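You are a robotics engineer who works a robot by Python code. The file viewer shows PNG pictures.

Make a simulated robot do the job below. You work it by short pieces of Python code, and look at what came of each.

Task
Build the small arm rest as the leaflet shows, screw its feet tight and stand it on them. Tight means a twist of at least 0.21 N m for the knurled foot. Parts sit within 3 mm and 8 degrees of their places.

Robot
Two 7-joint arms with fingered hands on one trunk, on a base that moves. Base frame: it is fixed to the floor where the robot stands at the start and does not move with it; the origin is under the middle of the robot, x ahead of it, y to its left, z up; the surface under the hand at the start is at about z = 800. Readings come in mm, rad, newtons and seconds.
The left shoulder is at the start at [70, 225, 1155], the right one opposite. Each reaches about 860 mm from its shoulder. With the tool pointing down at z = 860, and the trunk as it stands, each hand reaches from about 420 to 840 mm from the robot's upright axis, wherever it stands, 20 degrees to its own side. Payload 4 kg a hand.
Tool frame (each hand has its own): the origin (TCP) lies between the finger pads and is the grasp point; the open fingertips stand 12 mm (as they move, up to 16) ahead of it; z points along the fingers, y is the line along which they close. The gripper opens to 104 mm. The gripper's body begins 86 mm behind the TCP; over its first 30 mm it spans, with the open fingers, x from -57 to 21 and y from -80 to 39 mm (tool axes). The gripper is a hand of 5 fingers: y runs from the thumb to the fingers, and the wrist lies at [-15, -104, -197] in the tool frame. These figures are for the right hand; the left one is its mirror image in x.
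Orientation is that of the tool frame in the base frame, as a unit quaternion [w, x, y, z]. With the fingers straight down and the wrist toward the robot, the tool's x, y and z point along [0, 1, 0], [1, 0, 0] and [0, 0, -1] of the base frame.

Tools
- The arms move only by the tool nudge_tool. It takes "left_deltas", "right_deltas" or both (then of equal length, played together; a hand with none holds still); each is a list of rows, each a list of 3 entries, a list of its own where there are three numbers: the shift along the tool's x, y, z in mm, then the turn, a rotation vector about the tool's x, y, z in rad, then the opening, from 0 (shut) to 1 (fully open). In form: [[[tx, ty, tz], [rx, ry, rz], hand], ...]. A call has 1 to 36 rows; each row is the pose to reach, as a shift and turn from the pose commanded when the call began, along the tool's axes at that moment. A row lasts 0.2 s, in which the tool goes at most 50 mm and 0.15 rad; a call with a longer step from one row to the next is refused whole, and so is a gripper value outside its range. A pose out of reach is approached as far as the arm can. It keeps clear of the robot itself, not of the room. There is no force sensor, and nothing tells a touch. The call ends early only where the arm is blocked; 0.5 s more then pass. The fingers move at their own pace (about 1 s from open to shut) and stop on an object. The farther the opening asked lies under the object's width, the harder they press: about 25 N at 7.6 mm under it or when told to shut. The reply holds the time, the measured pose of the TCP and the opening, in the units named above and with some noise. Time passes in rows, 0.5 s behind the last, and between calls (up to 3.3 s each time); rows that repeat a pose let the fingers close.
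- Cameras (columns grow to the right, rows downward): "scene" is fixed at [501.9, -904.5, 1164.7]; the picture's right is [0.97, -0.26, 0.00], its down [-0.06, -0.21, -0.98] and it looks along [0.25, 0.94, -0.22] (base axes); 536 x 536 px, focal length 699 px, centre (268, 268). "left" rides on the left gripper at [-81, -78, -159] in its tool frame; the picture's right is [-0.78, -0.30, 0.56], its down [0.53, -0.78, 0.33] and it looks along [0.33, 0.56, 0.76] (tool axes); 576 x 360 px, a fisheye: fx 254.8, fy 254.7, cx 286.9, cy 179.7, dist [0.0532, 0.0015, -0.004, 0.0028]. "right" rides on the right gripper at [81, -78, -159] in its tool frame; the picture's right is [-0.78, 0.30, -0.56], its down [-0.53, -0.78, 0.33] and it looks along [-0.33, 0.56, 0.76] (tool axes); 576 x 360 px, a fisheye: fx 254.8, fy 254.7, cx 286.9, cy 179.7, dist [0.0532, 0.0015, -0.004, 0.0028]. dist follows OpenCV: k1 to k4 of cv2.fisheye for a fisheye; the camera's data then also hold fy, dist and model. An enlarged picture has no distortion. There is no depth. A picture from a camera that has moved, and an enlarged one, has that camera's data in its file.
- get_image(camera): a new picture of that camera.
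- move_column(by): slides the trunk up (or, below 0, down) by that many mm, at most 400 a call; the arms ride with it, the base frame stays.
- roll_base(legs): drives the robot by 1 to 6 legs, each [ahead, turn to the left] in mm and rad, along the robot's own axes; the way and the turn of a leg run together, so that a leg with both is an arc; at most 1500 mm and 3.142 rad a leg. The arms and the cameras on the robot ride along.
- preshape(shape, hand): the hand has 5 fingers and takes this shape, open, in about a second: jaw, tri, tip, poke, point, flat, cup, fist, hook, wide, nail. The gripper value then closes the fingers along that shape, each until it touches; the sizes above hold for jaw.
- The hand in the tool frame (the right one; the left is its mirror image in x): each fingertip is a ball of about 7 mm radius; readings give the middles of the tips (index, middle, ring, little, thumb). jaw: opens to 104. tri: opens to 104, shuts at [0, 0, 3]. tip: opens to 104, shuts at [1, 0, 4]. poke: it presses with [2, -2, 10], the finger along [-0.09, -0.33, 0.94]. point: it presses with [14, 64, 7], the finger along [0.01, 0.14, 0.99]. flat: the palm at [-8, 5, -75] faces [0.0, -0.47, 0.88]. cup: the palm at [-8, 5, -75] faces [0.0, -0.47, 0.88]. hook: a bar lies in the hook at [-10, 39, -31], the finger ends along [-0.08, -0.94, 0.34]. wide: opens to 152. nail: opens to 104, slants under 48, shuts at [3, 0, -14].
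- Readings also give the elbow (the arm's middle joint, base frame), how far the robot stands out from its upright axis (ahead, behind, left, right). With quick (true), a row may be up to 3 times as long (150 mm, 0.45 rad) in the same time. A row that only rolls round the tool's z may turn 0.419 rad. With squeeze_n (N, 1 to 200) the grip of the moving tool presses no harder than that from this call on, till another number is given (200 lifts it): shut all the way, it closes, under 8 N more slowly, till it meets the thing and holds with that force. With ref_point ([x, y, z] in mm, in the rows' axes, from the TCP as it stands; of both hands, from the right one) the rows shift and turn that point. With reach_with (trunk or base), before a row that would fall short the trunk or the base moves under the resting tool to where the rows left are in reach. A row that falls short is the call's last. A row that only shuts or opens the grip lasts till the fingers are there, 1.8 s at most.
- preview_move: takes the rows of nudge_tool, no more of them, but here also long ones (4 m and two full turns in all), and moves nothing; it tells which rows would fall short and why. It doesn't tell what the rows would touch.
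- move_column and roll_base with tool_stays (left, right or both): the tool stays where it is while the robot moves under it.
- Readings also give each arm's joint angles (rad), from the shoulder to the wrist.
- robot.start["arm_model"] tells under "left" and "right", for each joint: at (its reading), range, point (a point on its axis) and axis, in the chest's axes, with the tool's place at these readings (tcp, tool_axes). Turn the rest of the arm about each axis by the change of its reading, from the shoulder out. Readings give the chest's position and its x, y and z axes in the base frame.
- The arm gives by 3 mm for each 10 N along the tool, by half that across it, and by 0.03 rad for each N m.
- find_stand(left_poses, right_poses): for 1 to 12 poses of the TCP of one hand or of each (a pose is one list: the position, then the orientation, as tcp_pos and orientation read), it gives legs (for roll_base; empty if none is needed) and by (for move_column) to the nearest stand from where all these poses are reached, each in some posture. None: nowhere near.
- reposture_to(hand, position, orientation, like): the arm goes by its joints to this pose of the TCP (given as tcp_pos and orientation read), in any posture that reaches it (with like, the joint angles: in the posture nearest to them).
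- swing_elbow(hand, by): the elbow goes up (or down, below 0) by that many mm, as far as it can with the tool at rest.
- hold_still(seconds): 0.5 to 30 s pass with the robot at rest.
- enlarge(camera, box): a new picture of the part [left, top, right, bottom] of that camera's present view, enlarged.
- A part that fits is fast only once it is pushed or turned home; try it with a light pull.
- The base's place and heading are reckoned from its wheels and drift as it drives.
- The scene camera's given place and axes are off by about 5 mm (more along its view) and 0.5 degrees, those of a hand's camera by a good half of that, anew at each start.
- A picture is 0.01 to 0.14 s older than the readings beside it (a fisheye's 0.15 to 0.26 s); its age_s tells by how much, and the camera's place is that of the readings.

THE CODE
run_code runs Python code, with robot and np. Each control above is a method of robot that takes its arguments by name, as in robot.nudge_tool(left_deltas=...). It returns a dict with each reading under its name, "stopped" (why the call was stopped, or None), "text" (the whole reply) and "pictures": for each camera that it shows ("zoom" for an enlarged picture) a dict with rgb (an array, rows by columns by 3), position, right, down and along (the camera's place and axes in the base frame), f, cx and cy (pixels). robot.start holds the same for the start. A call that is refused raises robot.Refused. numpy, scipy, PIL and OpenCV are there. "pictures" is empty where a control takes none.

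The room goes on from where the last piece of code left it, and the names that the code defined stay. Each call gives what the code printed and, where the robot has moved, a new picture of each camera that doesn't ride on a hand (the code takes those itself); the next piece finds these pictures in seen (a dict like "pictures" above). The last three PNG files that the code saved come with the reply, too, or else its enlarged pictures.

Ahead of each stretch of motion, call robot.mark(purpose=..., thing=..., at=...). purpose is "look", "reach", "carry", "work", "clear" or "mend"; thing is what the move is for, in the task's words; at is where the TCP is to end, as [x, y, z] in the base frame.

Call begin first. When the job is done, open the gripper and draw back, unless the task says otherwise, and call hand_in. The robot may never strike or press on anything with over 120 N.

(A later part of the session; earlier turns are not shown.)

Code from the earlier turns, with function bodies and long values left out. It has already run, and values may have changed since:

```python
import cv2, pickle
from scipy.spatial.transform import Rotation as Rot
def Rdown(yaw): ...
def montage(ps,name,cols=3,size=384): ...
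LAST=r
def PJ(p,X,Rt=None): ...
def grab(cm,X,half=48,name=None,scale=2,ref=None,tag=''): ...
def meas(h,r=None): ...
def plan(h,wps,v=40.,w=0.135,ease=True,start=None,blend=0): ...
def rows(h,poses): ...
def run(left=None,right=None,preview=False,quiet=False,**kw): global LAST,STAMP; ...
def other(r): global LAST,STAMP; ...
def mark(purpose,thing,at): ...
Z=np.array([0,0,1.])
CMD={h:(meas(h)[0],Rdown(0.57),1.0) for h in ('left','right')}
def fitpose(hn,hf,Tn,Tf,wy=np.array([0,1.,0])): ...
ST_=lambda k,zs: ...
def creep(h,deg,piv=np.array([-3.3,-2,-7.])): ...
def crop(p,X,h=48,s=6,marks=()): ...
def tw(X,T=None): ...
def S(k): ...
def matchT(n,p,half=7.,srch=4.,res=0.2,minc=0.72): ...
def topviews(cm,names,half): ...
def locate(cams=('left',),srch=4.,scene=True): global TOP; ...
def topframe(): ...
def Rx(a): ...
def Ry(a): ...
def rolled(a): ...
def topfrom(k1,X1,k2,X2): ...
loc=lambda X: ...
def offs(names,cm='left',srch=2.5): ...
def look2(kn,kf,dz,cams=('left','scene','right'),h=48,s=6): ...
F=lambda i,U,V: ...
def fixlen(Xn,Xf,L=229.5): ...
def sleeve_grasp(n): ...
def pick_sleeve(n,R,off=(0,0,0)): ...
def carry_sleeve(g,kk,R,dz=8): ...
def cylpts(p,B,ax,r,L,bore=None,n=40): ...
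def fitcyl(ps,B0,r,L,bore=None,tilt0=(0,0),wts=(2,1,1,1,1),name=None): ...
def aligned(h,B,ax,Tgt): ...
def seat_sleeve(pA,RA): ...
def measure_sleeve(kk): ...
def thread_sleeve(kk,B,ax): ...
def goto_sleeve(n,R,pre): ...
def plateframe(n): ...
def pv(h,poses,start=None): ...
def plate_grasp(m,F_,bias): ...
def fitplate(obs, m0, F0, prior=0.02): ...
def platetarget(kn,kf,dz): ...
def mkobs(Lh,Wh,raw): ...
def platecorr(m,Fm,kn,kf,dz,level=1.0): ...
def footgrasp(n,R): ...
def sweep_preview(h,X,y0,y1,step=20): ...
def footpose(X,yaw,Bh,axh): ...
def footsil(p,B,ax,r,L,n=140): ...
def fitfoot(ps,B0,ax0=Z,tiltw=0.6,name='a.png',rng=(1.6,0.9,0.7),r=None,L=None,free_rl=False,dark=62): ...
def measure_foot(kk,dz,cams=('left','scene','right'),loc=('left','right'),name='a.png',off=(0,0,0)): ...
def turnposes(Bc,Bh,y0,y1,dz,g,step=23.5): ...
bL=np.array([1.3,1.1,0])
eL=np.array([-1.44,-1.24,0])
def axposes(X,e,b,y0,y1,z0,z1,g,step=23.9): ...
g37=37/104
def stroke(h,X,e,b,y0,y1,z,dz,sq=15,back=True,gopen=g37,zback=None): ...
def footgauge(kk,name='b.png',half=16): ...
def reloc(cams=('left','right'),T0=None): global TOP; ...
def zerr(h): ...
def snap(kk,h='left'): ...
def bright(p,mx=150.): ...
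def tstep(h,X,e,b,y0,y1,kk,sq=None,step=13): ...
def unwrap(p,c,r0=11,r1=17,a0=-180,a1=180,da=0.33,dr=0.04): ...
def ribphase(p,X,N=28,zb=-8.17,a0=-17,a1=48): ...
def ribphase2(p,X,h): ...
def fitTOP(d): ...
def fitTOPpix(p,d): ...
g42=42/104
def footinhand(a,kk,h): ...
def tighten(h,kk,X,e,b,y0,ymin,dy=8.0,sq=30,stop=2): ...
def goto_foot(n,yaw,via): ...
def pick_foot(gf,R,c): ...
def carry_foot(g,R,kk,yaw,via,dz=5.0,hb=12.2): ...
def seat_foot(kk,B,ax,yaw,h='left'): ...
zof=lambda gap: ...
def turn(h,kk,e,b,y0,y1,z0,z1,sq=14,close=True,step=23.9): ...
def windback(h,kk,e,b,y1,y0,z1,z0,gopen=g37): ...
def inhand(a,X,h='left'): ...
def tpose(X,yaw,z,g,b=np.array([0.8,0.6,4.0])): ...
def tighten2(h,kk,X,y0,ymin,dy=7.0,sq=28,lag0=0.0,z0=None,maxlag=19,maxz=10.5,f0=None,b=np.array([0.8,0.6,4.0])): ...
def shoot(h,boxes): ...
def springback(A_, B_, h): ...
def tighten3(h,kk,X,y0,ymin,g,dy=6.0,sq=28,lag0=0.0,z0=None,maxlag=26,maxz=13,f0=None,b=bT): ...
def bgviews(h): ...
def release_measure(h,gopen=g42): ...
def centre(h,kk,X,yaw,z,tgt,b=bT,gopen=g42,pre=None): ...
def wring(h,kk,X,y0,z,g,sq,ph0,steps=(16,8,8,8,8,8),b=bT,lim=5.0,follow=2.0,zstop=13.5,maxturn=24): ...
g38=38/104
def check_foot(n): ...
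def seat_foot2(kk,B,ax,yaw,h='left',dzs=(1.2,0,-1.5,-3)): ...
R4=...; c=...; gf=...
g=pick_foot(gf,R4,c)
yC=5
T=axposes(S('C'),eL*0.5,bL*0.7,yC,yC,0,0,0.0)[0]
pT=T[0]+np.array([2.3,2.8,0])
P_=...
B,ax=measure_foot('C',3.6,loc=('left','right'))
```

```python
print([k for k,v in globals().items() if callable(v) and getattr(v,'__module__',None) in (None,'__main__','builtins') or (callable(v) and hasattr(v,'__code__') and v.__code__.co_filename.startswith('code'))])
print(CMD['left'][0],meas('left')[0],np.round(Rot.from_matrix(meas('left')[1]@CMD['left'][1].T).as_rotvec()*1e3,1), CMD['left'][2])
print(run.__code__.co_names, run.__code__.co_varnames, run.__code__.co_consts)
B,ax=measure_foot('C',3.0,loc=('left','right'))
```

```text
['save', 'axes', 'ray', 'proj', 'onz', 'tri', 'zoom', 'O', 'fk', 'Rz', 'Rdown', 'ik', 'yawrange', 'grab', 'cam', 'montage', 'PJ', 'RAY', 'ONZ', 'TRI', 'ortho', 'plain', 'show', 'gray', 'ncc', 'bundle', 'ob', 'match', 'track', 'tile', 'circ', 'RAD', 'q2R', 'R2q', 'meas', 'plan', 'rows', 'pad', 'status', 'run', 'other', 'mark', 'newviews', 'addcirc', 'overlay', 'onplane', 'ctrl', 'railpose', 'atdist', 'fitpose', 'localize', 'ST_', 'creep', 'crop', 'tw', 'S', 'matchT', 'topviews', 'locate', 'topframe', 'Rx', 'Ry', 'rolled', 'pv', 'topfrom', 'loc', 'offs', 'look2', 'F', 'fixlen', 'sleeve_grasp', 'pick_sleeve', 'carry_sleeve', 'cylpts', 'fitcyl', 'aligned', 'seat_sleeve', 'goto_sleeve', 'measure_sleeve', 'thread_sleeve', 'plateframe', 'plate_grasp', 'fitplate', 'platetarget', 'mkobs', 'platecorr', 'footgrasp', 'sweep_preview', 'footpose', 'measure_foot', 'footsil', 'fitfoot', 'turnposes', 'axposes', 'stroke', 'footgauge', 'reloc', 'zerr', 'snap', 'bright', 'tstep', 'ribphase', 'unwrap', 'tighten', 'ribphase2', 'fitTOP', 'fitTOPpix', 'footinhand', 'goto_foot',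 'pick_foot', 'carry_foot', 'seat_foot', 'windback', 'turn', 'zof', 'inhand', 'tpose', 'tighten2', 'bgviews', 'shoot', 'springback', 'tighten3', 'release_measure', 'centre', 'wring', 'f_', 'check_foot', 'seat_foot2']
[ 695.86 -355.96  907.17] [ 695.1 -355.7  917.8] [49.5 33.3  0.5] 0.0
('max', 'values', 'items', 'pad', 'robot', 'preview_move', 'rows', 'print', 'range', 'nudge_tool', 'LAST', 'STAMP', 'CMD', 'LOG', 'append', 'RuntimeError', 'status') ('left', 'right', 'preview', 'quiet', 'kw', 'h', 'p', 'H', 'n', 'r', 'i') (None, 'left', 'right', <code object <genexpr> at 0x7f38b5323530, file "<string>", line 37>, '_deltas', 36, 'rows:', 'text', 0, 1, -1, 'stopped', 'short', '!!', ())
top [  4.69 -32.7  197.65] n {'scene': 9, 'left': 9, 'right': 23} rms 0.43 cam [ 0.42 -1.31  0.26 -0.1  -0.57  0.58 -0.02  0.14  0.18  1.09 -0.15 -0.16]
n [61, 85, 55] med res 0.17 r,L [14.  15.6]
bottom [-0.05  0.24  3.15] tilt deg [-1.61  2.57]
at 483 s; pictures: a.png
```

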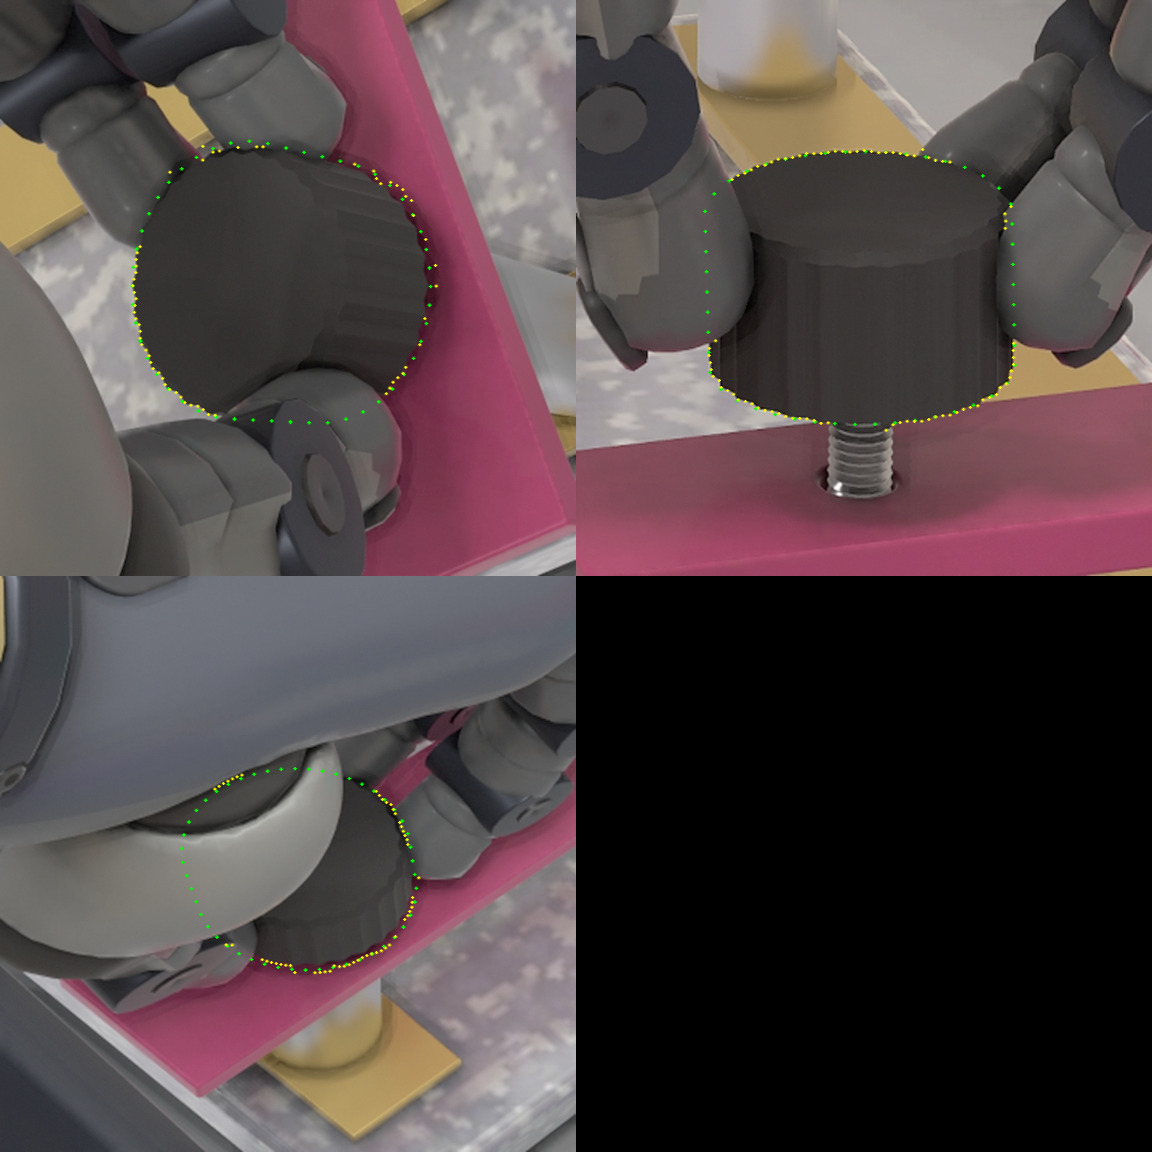

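```python
tp,tR=meas('left')[:2]
CMD['left']=(tp-np.array([-1.28,-1.01,2.23]),Rot.from_rotvec(-np.array([-4.3,1.23,1.85])*1e-3).as_matrix()@tR,0.0)
axm=Z+0.5*(ax-Z); axm/=np.linalg.norm(axm)
pA,RA=aligned('left',B,axm,S('C'))
Sx=S('C'); Rzz=lambda d:Rot.from_euler('z',d,degrees=True).as_matrix()
Bh_=RA.T@(Sx-pA); print(Bh_)
P_=[]
for dy,dz,f in ((-7,2.6,0),(-14,1.5,0),(-18,0.3,0),(-20,-1.3,0),(-21,-2.8,0),(-22,-4.0,0.5),(-23,-4.8,1),(-23,-4.8,1),(-23,-4.8,1)):
    Ra=Rzz(dy)@RA; Rb=Rdown(yC+dy); rv=Rot.from_matrix(Rb@Ra.T).as_rotvec(); R_=Rot.from_rotvec(rv*f).as_matrix()@Ra
    P_.append((Sx+dz*Z-R_@Bh_,R_,0.0))
r=robot.preview_move(left_deltas=rows('left',P_)); print(r['text'][:400])
print(np.round([p[0] for p in P_],1))
```

```text
[-3.46 -3.13 11.87]
every row is in reach
left fingertips at the last pose, as now bent (base frame): [[707.0, -371.0, 905.0], [714.0, -354.0, 905.0], [700.0, -332.0, 974.0], [702.0, -321.0, 979.0], [678.0, -352.0, 906.0]]
[[ 696.9 -355.6  915. ]
 [ 697.2 -356.1  913.9]
 [ 697.3 -356.4  912.7]
 [ 697.3 -356.5  911.1]
 [ 697.4 -356.6  909.6]
 [ 697.3 -356.1  908.4]
 [ 697.3 -355.7  907.5]
 [ 697.3 -355.7  907.5]
 [ 697.3 -355.7  907.5]]
at 483 s; pictures: scene
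```

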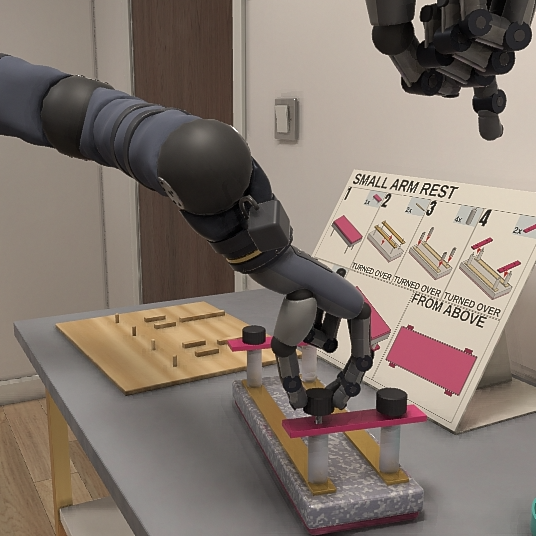

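```python
b3=np.array([1.2,0.8,11.87]); e3=Sx-pA-RA@b3; print(e3)
P_=[]
for dy,dz,f in ((-7,2.6,0),(-14,1.5,0),(-18,0.3,0),(-20,-1.3,0),(-21,-2.8,0),(-22,-4.0,0.5),(-23,-4.8,1),(-23,-4.8,1),(-23,-4.8,1)):
    Ra=Rzz(dy)@RA; Rb=Rdown(yC+dy); rv=Rot.from_matrix(Rb@Ra.T).as_rotvec(); R_=Rot.from_rotvec(rv*f).as_matrix()@Ra
    P_.append((Sx+dz*Z-e3-R_@b3,R_,0.0))
mark('work','knurled foot',P_[-1][0])
run(left=P_)
B,ax=measure_foot('C',-4.0,loc=('left','right'))
footgauge('C')
print(LAST["left joints allow a turn about the tool's z of"], LAST['left_fingertips'])
```

```text
[-3.52 -4.97 -0.21]
left tcp [ 694.2 -356.5  910. ] err [-1.41 -2.57  2.25] rot err mrad [-6.03 -1.91  3.16] grip 20.9 elbow [526.5, -9.3, 1143.1] chest z 1236.5 t 485.0
top [  4.42 -32.19 195.4 ] n {'scene': 6, 'left': 20, 'right': 8} rms 0.31 cam [ 0.72 -0.34 -0.23 -0.72 -0.73 -0.42 -0.03  0.29  0.11  1.31 -0.02  0.07]
n [77, 54, 95] med res 0.16 r,L [14.  15.6]
bottom [-0.06  0.09 -4.5 ] tilt deg [-1.54 -1.98]
px per mm 33.7
[1.571, -0.349] [[-8.7, 16.3, 4.0], [8.5, 16.1, 2.5], [25.0, -3.7, -65.1], [37.1, -4.6, -71.1], [-0.5, -19.0, 2.0]]
at 485 s; pictures: scene, a.png, b.png
```

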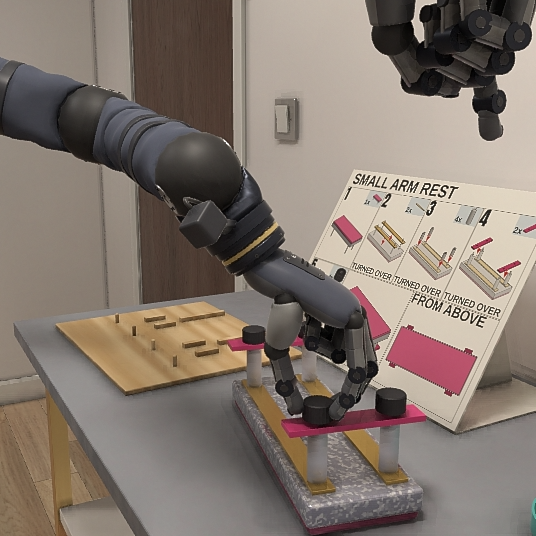

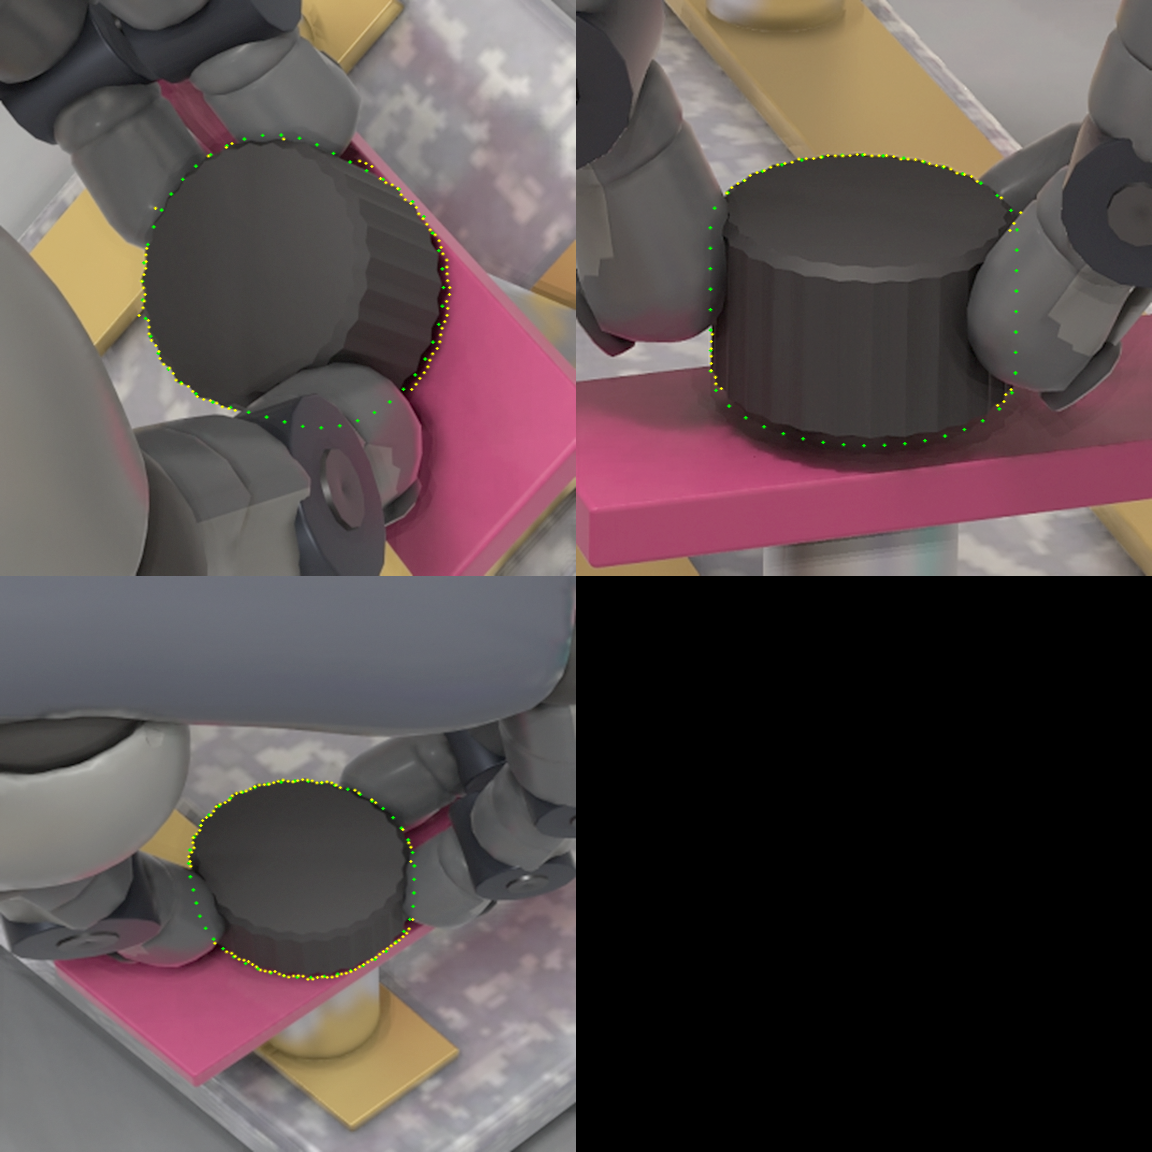

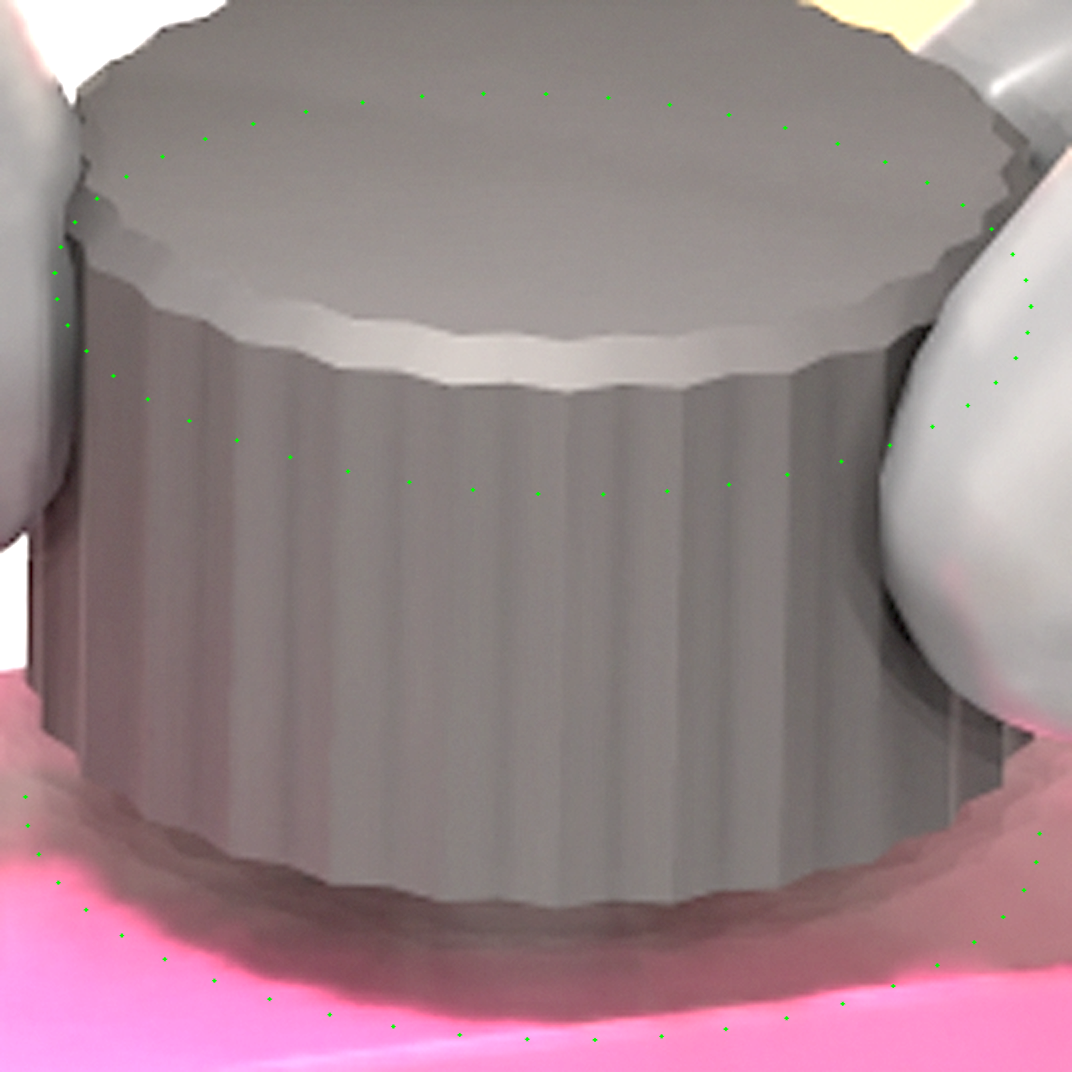

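```python
pc,Rc,g=CMD['left']; X=pc+Rc@bL+eL
P1=axposes(X,eL,bL,-18,-89,pc[2],pc[2]-0.2,0.0)
M=(S('A')+S('B'))/2; print(M)
Hh=np.array([M[0],M[1]+30,950.])
pv('left',[(p[0],p[1]) for p in P1]+[(P1[-1][0]+np.array([0,0,40]),P1[-1][1]),(Hh,Rdown(-89)),((M[0],M[1],891),Rdown(-89))])
```

```text
[ 723.3  -127.37  900.47]
every row is in reach
at 485 s; pictures: scene
```

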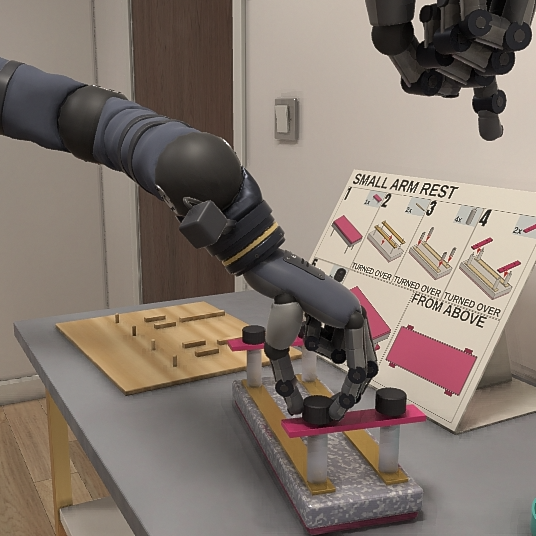

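```python
mark('work','knurled foot',P1[-1][0])
run(left=P1+[(P1[-1][0],P1[-1][1],0.0),(P1[-1][0],P1[-1][1],g42)],squeeze_n=12)
print(LAST['left_fingertips'])
pe=P1[-1][0]; RS=Rdown(-89)
mark('reach','cross plate',Hh)
P_=plan('left',[(pe+np.array([0,0,28]),RS,g42,20),(pe+np.array([6,50,48]),RS,g42),(Hh,RS,g42)],v=44,blend=0.8)
run(left=P_+[P_[-1]])
locate(('left','right'),srch=6)
print(S('C'),S('D'))
gC=footgauge('C','a.png'); gD=footgauge('D','b.png')
sweep_preview('right',S('D')+Z*8,110,-140)
sweep_preview('right',S('C')+Z*8,150,-110)
```

```text
left tcp [ 694.8 -354.1  909.1] err [-0.94 -2.15  1.55] rot err mrad [-2.   -0.02  0.55] grip 42.8 elbow [526.4, -1.9, 1141.7] chest z 1235.6 t 487.5
[[-9.7, 28.0, 4.5], [9.3, 28.7, 3.4], [24.9, -6.7, -56.3], [36.9, -7.1, -63.4], [0.1, -29.7, 3.3]]
left tcp [720.9 -99.5 950.5] err [-2.4  -2.13  0.5 ] rot err mrad [-4.   -0.03 -1.45] grip 42.9 elbow [504.4, 214.1, 1158.1] chest z 1233.7 t 489.9
top [  4.64 -30.65 193.38] n {'scene': 13, 'left': 40, 'right': 61} rms 0.4 cam [-0.02 -2.34 -0.26 -0.96  0.06  1.2   0.03  0.71  0.12  2.07 -0.24  0.17]
[ 692.68 -355.81  900.47] [ 762.46 -354.4   900.47]
px per mm 33.6
px per mm 32.8
right [ 762. -354.  908.] 110 -140 rows 5.. = [  91.   72.   52.   33.   14.   -5.  -25.  -44.  -63.  -82. -102. -121. -140.] 
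   every row is in reach
right [ 693. -356.  908.] 150 -110 rows 5.. = [ 130.  110.   90.   70.   50.   30.   10.  -10.  -30.  -50.  -70.  -90. -110.] 
   every row is in reach
at 490 s; pictures: scene, a.png, b.png
```

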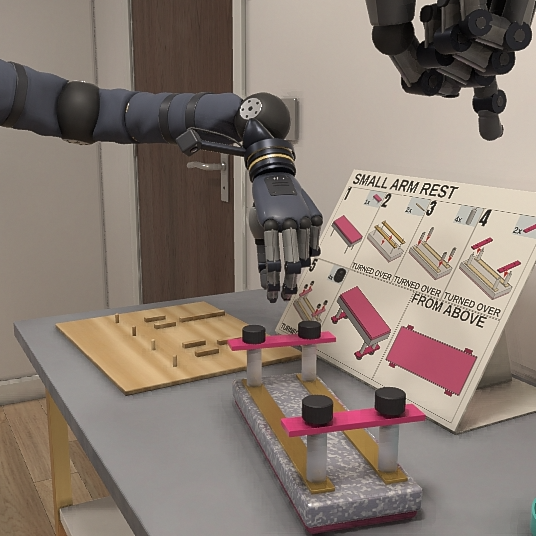

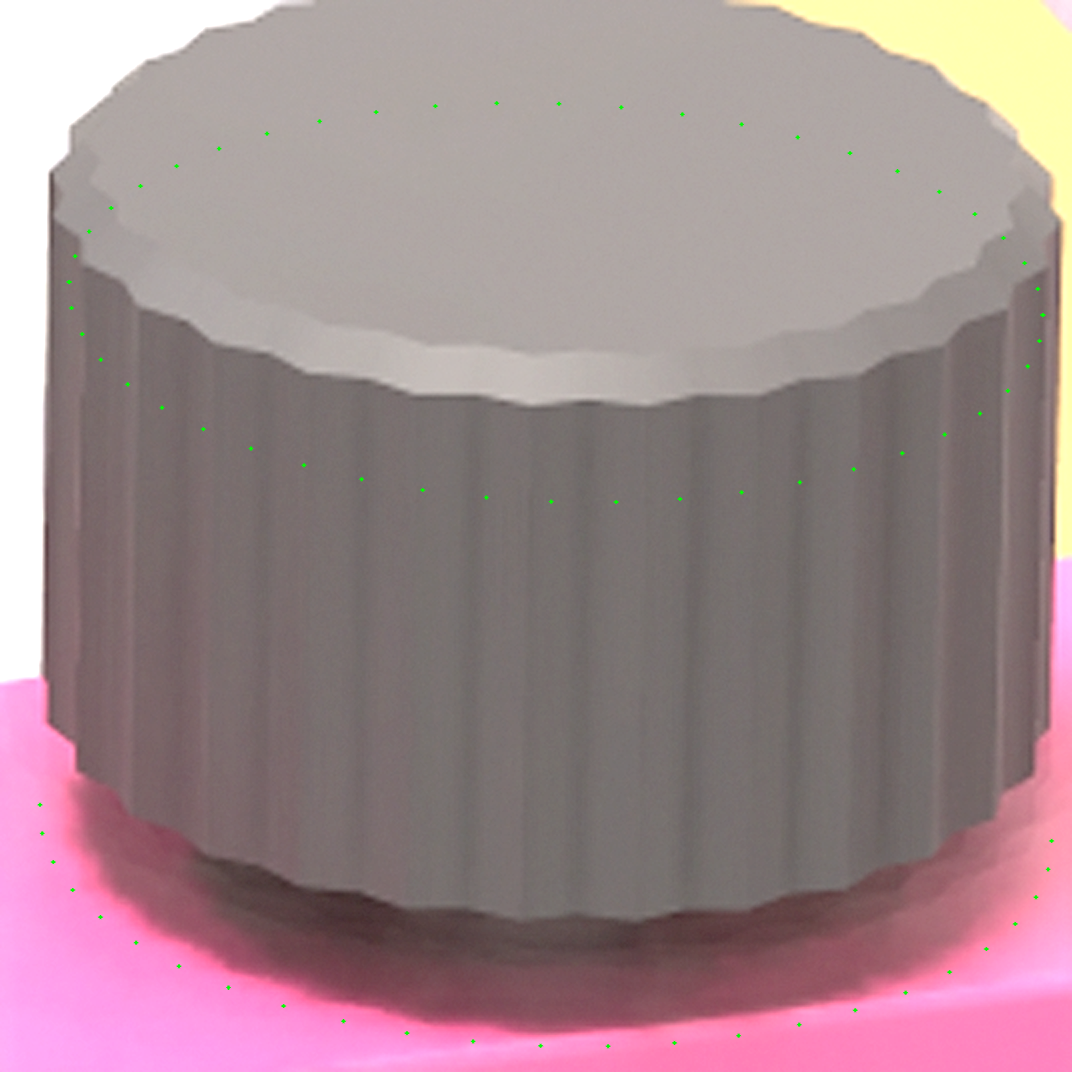

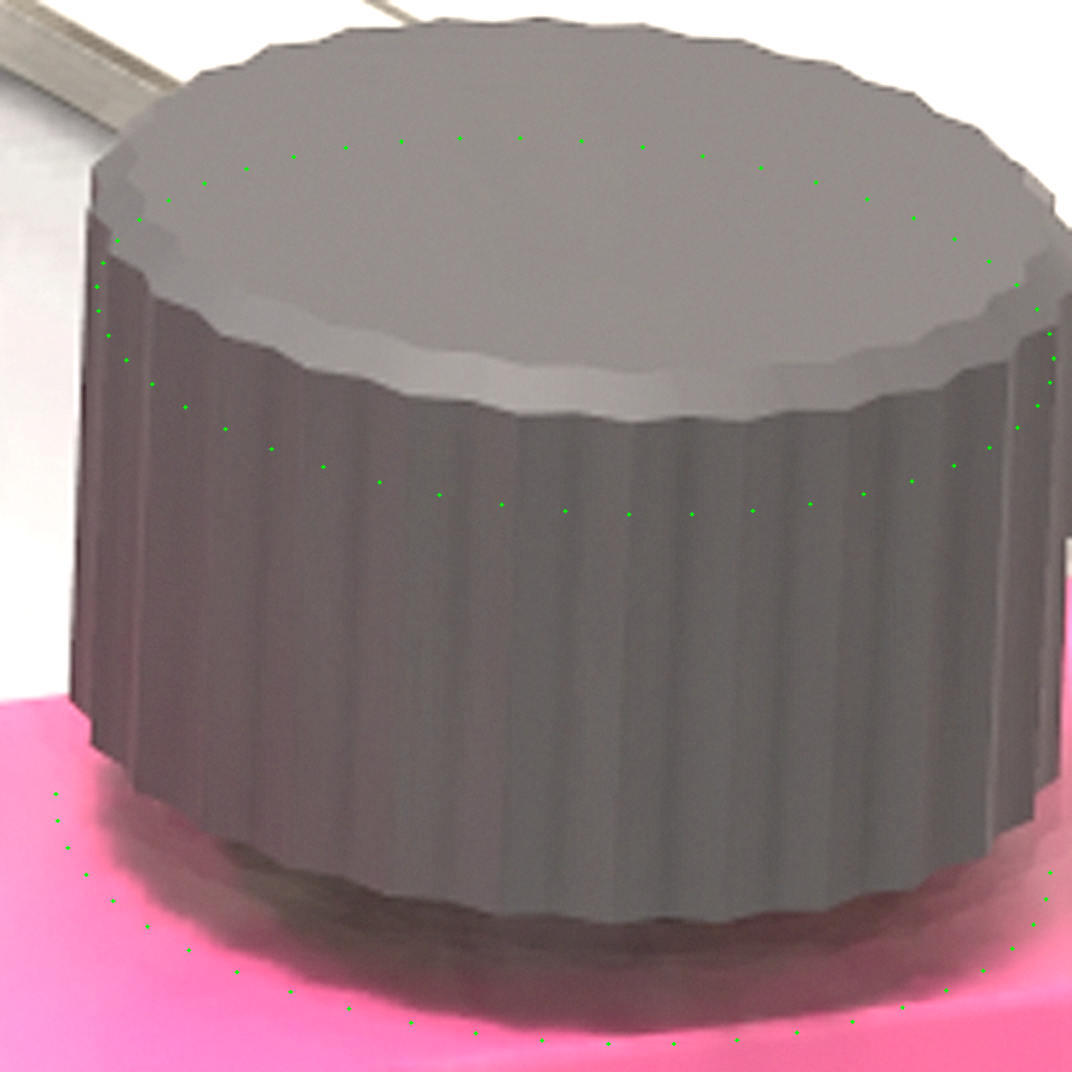

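```python
bR=np.array([-1.3,1.1,0.]); eR=np.zeros(3)
y0D=115
pD=axposes(S('D'),eR,bR,y0D,y0D,zof(3.8),zof(3.8),g42)[0]
mark('reach','knurled foot',pD[0])
r=other(robot.preshape(shape='tri',hand='right')); CMD['right']=(CMD['right'][0],CMD['right'][1],1.0)
P_=plan('right',[(pD[0]+np.array([-8,-25,70.]),Rdown(y0D-8),g42),(pD[0]+Z*20,pD[1],g42,22)],v=44,blend=0.8)
run(right=P_+[P_[-1]]*2)
ps=[grab('scene',S('D')+15*Z,50),grab('left',S('D')+15*Z,50),grab('right',S('D')+10*Z,50)]
tp,tR=meas('right')[:2]; tips=[tp+tR@np.array(LAST['right_fingertips'][i]) for i in (0,1,4)]
print(LAST['right_fingertips'],LAST["right joints allow a turn about the tool's z of"] if "right joints allow a turn about the tool's z of" in LAST else '')
ims=[]
for p in ps:
    im=cv2.resize(p['rgb'],(576,576)); k=576/p['rgb'].shape[0]
    for t in tips:
        u,v=PJ(p,t)*k; rr=7*p['f']*k/np.linalg.norm(t-p['position']); cv2.circle(im,(int(u),int(v)),int(rr),(0,255,0),1,cv2.LINE_AA)
    u,v=PJ(p,S('D')+(3.8-8.17+15.6)*Z)*k; cv2.drawMarker(im,(int(u),int(v)),(255,255,0),cv2.MARKER_CROSS,14)
    ims.append(im)
montage(ims,'a.png',2,576)
```

```text
right tcp [ 761.4 -356.3  928.6] err [-0.35 -0.35 -0.22] rot err mrad [1.95 0.43 3.17] grip 41.6 elbow [514.0, -489.6, 1118.3] chest z 1233.7 t 495.0
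[[9.2, 28.4, 4.3], [-8.8, 28.5, 3.9], [-24.7, -6.4, -55.5], [-36.0, -9.1, -62.5], [-0.4, -29.4, 3.3]] [3.142, -0.349]
at 495 s; pictures: scene, a.png
```

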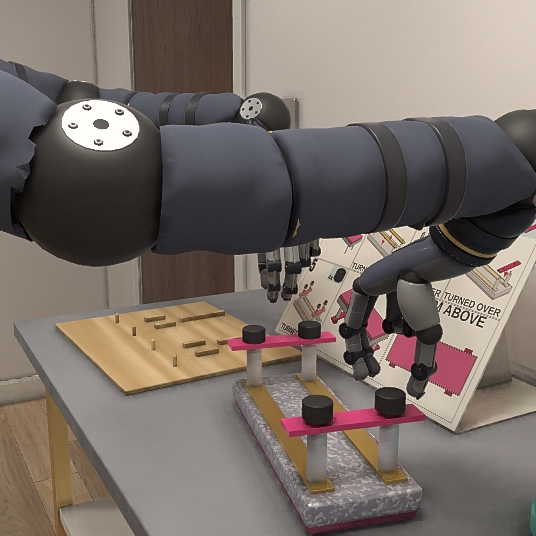

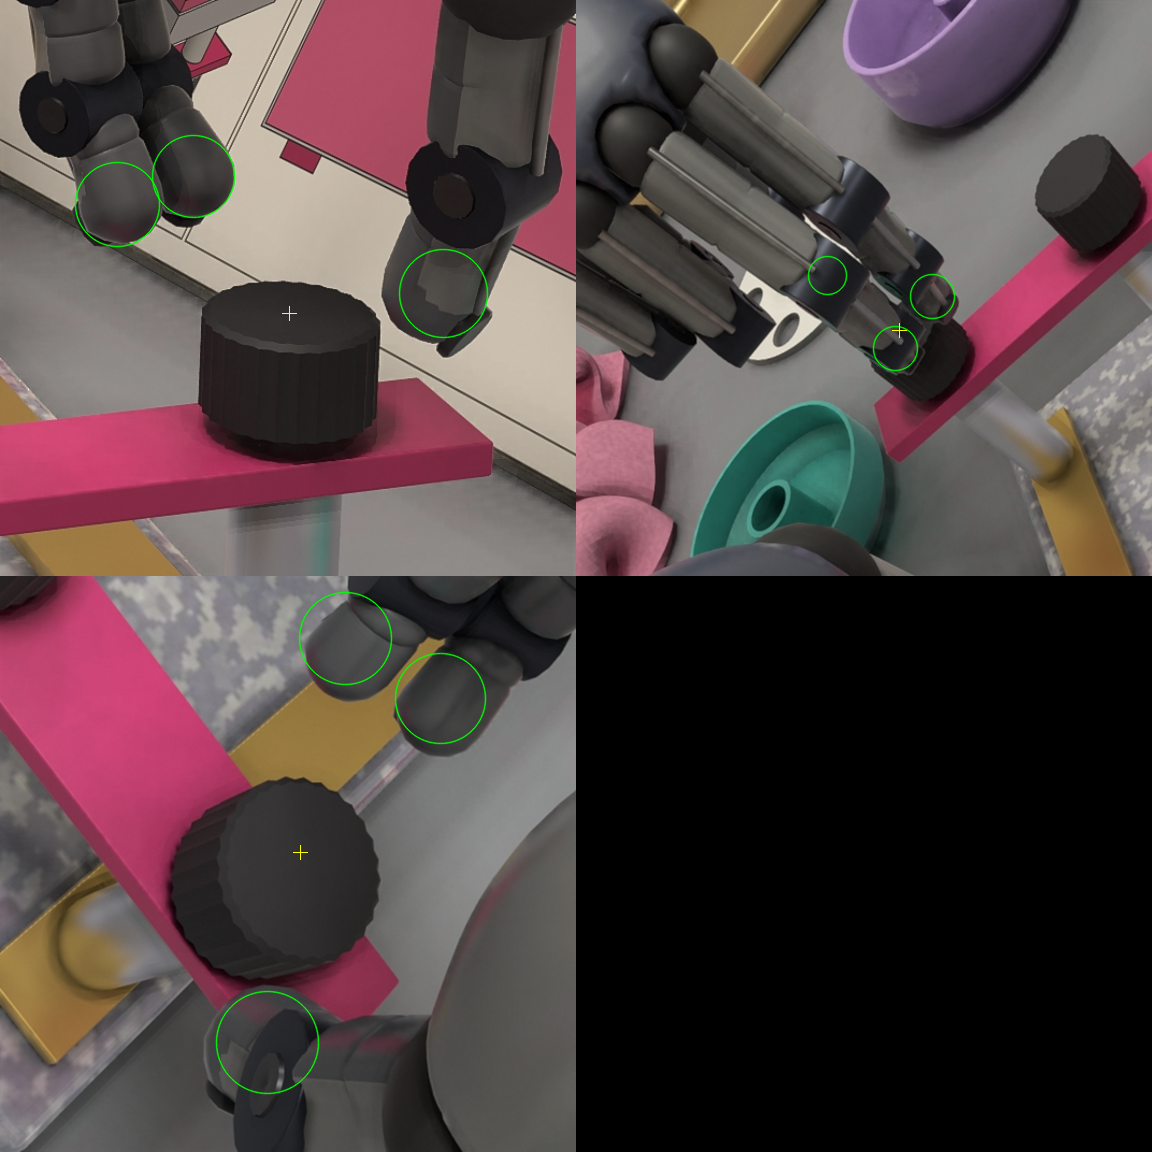

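```python
zR=lambda gap:zof(gap)+1.0
def circ3(ft):
    P=np.array([ft[i][:2] for i in (0,1,4)],float); A_=2*(P[1:]-P[0]); b_=(P[1:]**2).sum(1)-(P[0]**2).sum(); c=np.linalg.solve(A_,b_); return c,np.linalg.norm(P[0]-c)
p0=axposes(S('D'),eR,bR,y0D,y0D,zR(3.8),zR(3.8),g37)[0]
P_=plan('right',[p0],v=10,ease=False)
run(right=P_+[(p0[0],p0[1],0.0)],squeeze_n=12)
ft=LAST['right_fingertips']; print(ft,circ3(ft))
old=S('D').copy(); locate(('left',),srch=6); print(S('D')-old)
a=grab('right',S('D'),32); print(footinhand(a,'D','right'))
montage([a['rgb'],grab('scene',S('D')+3*Z,30)['rgb']],'a.png',2,576)
P_=axposes(S('D'),eR,bR,y0D,-140,zR(3.8),zR(3.1),0.0); r=robot.preview_move(right_deltas=rows('right',P_+axposes(S('D'),eR,bR,-140,125,zR(3.1),zR(3.1),0.0))); print(r['text'][:300])
```

```text
right tcp [ 761.7 -355.4  910.4] err [-0.05  0.55  0.58] rot err mrad [1.95 0.43 1.22] grip 22.6 elbow [513.2, -485.6, 1111.1] chest z 1233.3 t 497.0
[[8.9, 16.2, 3.9], [-8.8, 18.7, 3.3], [-25.2, -7.1, -56.3], [-36.2, -8.0, -64.1], [0.6, -18.5, 2.6]] (array([-2.34,  0.55]), np.float64(19.270550843594346))
top [  4.66 -30.61 193.38] n {'scene': 13, 'left': 40} rms 0.62 cam [ 0.08 -2.95 -0.5   1.    0.12  0.59]
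[0.01 0.04 0.  ]
(np.float64(6.94782382088763), np.float64(0.13408953203468255), np.float64(0.08238188923397965), array([-0.26, -2.95, 15.56]))
right hand would fall short: row 8, 9, 10, 11, 12, 13, 14, 15 (row 8: the arm is stretched; short by 2.0 mm and 2.635 rad; another posture of the arm reaches the last pose; with reach_with the robot looks for a place from which the rows are in reach)
right fingertips at the last pose, as now bent (b
at 497 s; pictures: scene, a.png
```

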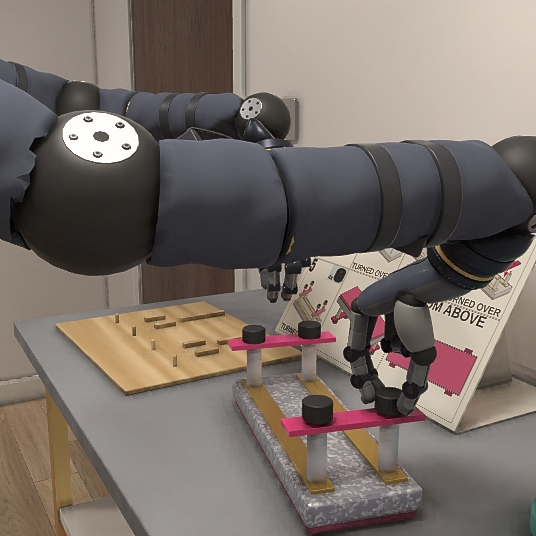

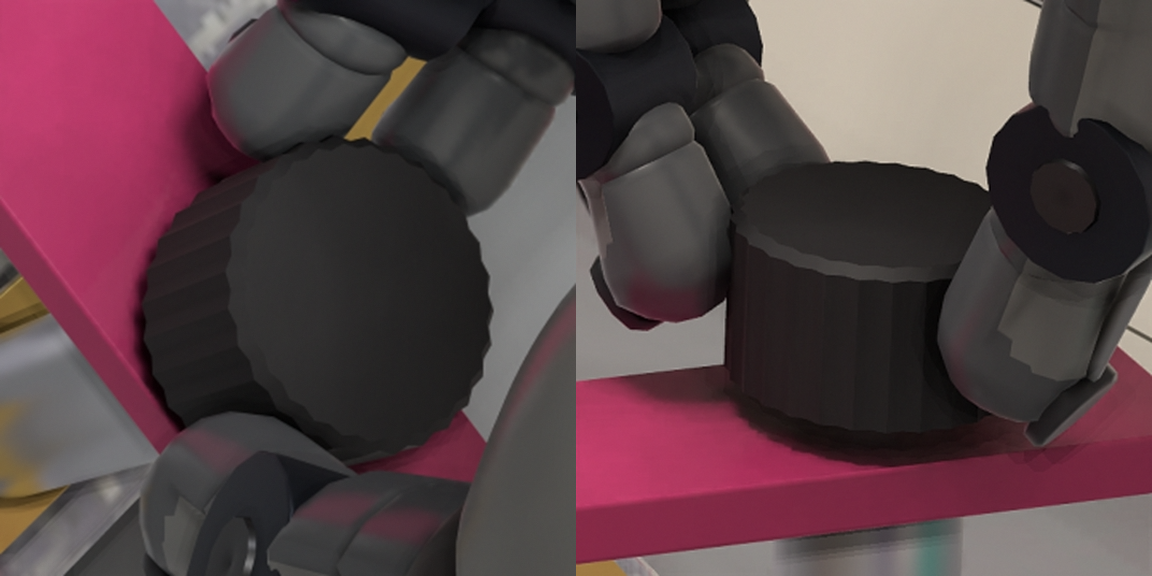

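```python
P_=axposes(S('D'),eR,bR,y0D,-140,zR(3.8),zR(3.1),0.0)
rw=rows('right',P_)
for x in rw: print(np.round(x[0],1),np.round(x[1],3))
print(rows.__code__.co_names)
```

```text
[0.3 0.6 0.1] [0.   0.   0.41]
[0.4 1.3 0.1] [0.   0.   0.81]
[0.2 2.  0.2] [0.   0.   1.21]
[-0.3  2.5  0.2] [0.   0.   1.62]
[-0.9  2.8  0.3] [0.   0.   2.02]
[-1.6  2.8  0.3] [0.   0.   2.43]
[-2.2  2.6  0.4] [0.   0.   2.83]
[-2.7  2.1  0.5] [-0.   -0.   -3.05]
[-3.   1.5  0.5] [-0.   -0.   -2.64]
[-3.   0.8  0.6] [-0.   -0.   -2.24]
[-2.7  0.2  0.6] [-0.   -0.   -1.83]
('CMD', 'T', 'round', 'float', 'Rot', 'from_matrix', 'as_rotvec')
at 497 s; pictures: none, as the robot has not moved
```

```python
if 'rows0' not in globals(): rows0=rows
def rows(h,P_):
    rw=rows0(h,P_); prev=np.zeros(3); out=[]
    for t,rv,g in rw:
        rv=np.array(rv,float); n=np.linalg.norm(rv)
        if n>1e-6:
            c=[rv*(1+2*np.pi*k/n) for k in (-1,0,1)]; rv=min(c,key=lambda x:np.linalg.norm(x-prev))
        prev=rv; out.append([list(t),[round(float(x),5) for x in rv],g])
    return out
for y1 in (-140,-150):
    P_=axposes(S('D'),eR,bR,y0D,y1,zR(3.8),zR(3.1),0.0); r=robot.preview_move(right_deltas=rows('right',P_+axposes(S('D'),eR,bR,y1,125,zR(3.1),zR(3.1),0.0))); print(y1,r['text'][:300])
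```

```text
-140 every row is in reach
right fingertips at the last pose, as now bent (base frame): [[746.0, -347.0, 906.0], [759.0, -335.0, 906.0], [787.0, -347.0, 966.0], [796.0, -342.0, 973.0], [773.0, -371.0, 907.0]]
-150 right hand would fall short: row 12 (row 12: joint 4 at its end (1 is at the shoulder); short by 2.0 mm and 0.07 rad; another posture of the arm reaches the last pose; with reach_with the robot looks for a place from which the rows are in reach)
right fingertips at the last pose, as now bent (base f
at 497 s; pictures: scene
```

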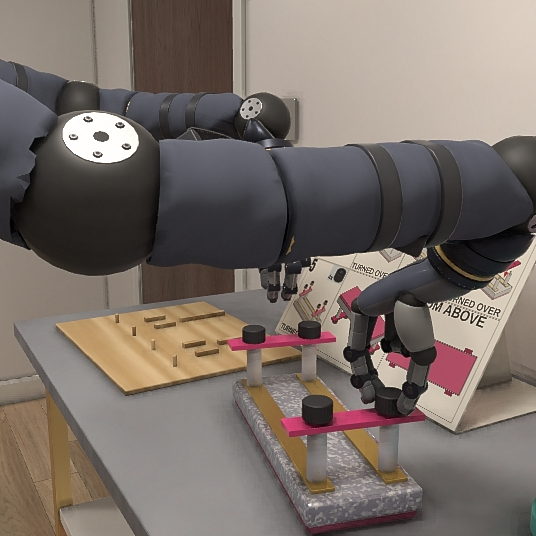

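```python
bR=np.array([-1.6,0.7,0.])
pc,Rc,g=CMD['right']; eR=S('D')-(pc+Rc@bR); eR[2]=0; print(eR)
mark('work','knurled foot',pc)
gap=3.8; y1D=-124
turn('right','D',eR,bR,y0D,y1D,zR(gap),zR(gap-0.66),sq=13,close=False); gap-=0.66
ft=LAST['right_fingertips']; print(circ3(ft))
old=S('D').copy(); locate(('left',),srch=6); print(S('D')-old)
footgauge('D')
```

```text
[-0.43  0.27  0.  ]
  turned to -124 err [-0.  -0.1 -0.8] zerr -1.4 grip 18.7 [[9.4, 12.4, 4.4], [-8.8, 18.7, 3.3], [1.6, -17.0, 2.7]] elbow z 1178.0
Traceback (most recent call last):
  File "code209", line 5, in <module>
    turn('right','D',eR,bR,y0D,y1D,zR(gap),zR(gap-0.66),sq=13,close=False); gap-=0.66
    ~~~~^^^^^^^^^^^^^^^^^^^^^^^^^^^^^^^^^^^^^^^^^^^^^^^^^^^^^^^^^^^^^^^^^^
  File "code160", line 9, in turn
    assert 15<LAST[h+'_grip_width']<26 and abs(ft[0][1]-ft[1][1])<6
           ^^^^^^^^^^^^^^^^^^^^^^^^^^^^^^^^^^^^^^^^^^^^^^^^^^^^^^^^
AssertionError
at 502 s; pictures: scene
```

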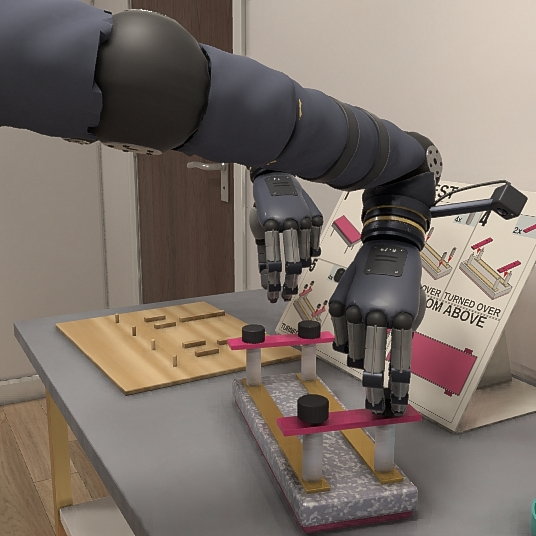

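```python
gap=3.14
ft=LAST['right_fingertips']; print(circ3(ft))
old=S('D').copy(); locate(('left',),srch=8); print(S('D')-old)
a=grab('right',S('D'),40); print(footinhand(a,'D','right'))
tp,tR=meas('right')[:2]; print(tR.T@(S('D')-tp))
montage([a['rgb'],grab('scene',S('D')+3*Z,30)['rgb'],grab('left',S('D')+3*Z,50)['rgb']],'a.png',2,576)
```

```text
(array([-4.92,  0.46]), np.float64(18.642901490089148))
top [  2.85 -29.18 178.72] n {'scene': 11, 'left': 38} rms 0.62 cam [ 0.15 -2.87 -0.55  0.93 -0.05  0.67]
[-3.47  0.9   0.  ]
(np.float64(11.420961346109484), np.float64(0.17487233311152375), np.float64(0.08282596926032232), array([-1.44, -2.53, 15.2 ]))
[-5.52  1.73  7.97]
at 502 s; pictures: a.png
```

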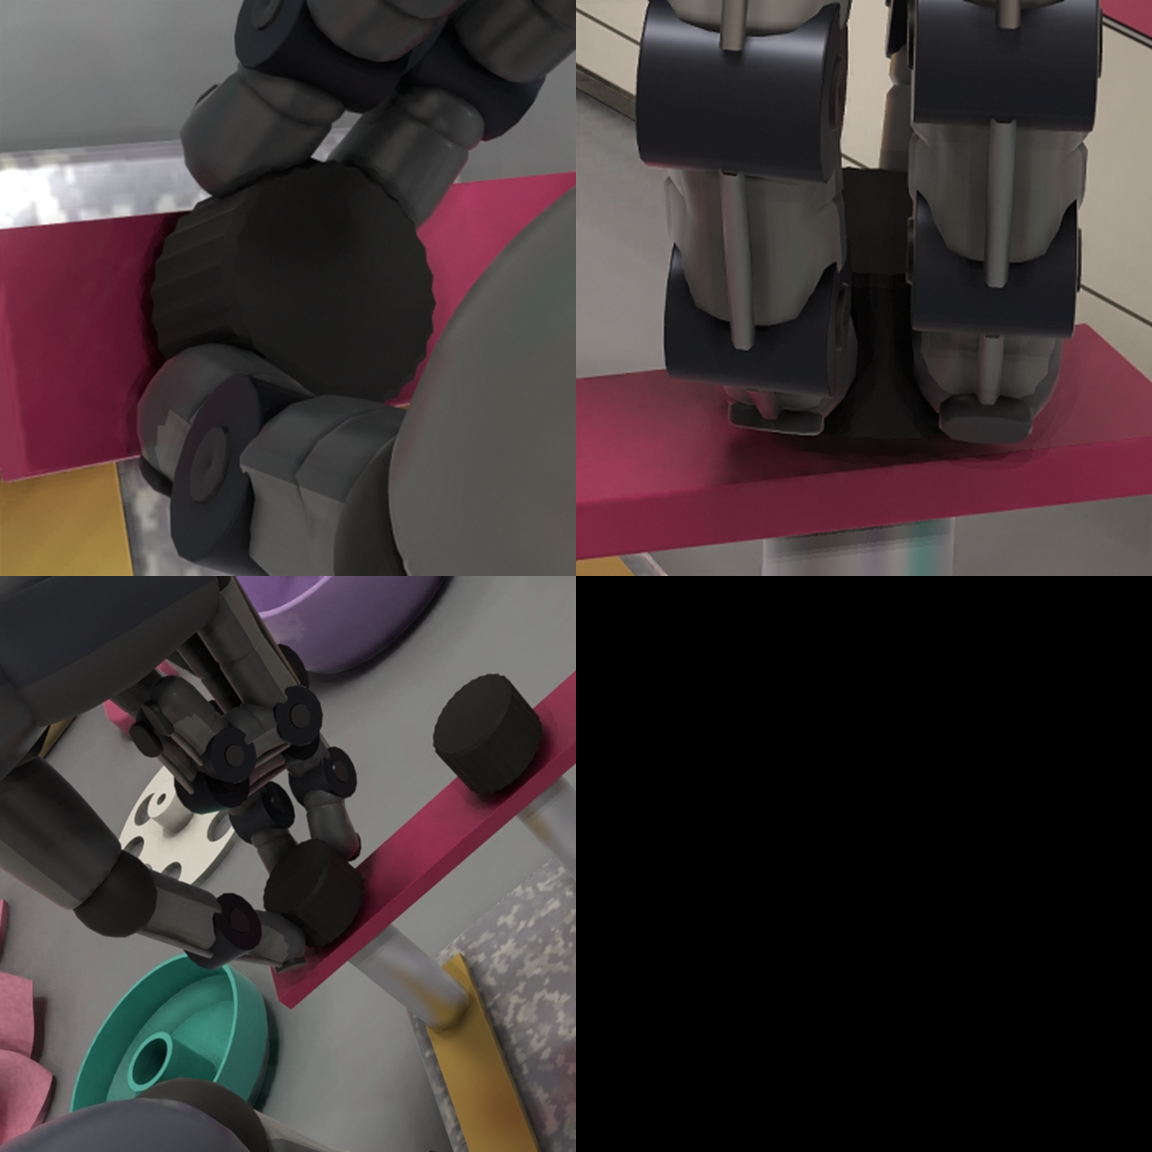

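```python
bR=np.array([0.7,0.6,0.]); eR=np.array([-1.15,-0.4,0])
def windback2(h,kk,e,b,y1,y0,z1,z0,gopen=g38):
    pc,Rc,g=CMD[h]; p1=axposes(S(kk),e,b,y1,y1,z1,z1,gopen)[0]
    P_=[(pc,Rc,gopen)]+([p1] if np.linalg.norm(p1[0]-pc)>0.8 else [])
    X=S(kk) if len(P_)>1 else pc+Rc@b+e
    P_+=axposes(X,e,b,y1,y0,z1,z0,gopen)
    run(**{h:P_},quiet=True); assert LAST[h+'_grip_width']>32
def turn2(h,kk,e,b,y0,y1,z0,z1,sq=13,step=23.9):
    pc,Rc,g=CMD[h]; p0=axposes(S(kk),e,b,y0,y0,z0,z0,g)[0]
    pre=([p0] if np.linalg.norm(p0[0]-pc)>0.01 else [])+[(p0[0],p0[1],0.0)]
    P_=pre+axposes(S(kk),e,b,y0,y1,z0,z1,0.0,step=step)
    run(**{h:P_+[P_[-1]]},squeeze_n=sq,quiet=True)
    ft=LAST[h+'_fingertips']; c,r_=circ3(ft); old=S(kk).copy(); locate(('left',),srch=8)
    print('  turned to',y1,'err',np.round(meas(h)[0]-CMD[h][0],1),'zerr %.1f'%zerr(h),'grip',LAST[h+'_grip_width'],[ft[i] for i in (0,1,4)],'foot at',np.round(c,1),'moved',np.round(S(kk)-old,1),'t',LAST['time_s'])
windback2('right','D',eR,bR,y1D,y0D,zR(gap),zR(gap))
old=S('D').copy(); locate(('left',),srch=6); print(S('D')-old)
footgauge('D','a.png')
turn2('right','D',eR,bR,y0D,y1D,zR(gap),zR(gap-0.66)); gap-=0.66
```

```text
top [  2.96 -29.18 179.24] n {'scene': 11, 'left': 39} rms 0.49 cam [ 0.14 -2.21 -0.53  0.41  0.04  0.88]
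[0.17 0.02 0.  ]
px per mm 32.8
top [  3.49 -27.87 181.47] n {'scene': 11, 'left': 38} rms 0.63 cam [ 0.13 -2.84 -0.41  0.7   0.02  0.61]
  turned to -124 err [-0.5  1.3 -0.1] zerr -1.4 grip 18.2 [[9.6, 15.1, 3.8], [-8.2, 14.8, 4.6], [0.9, -19.0, 2.6]] foot at [ 1.  -0.9] moved [0.8 1.4 0. ] t 511.4
at 511 s; pictures: scene, a.png
```

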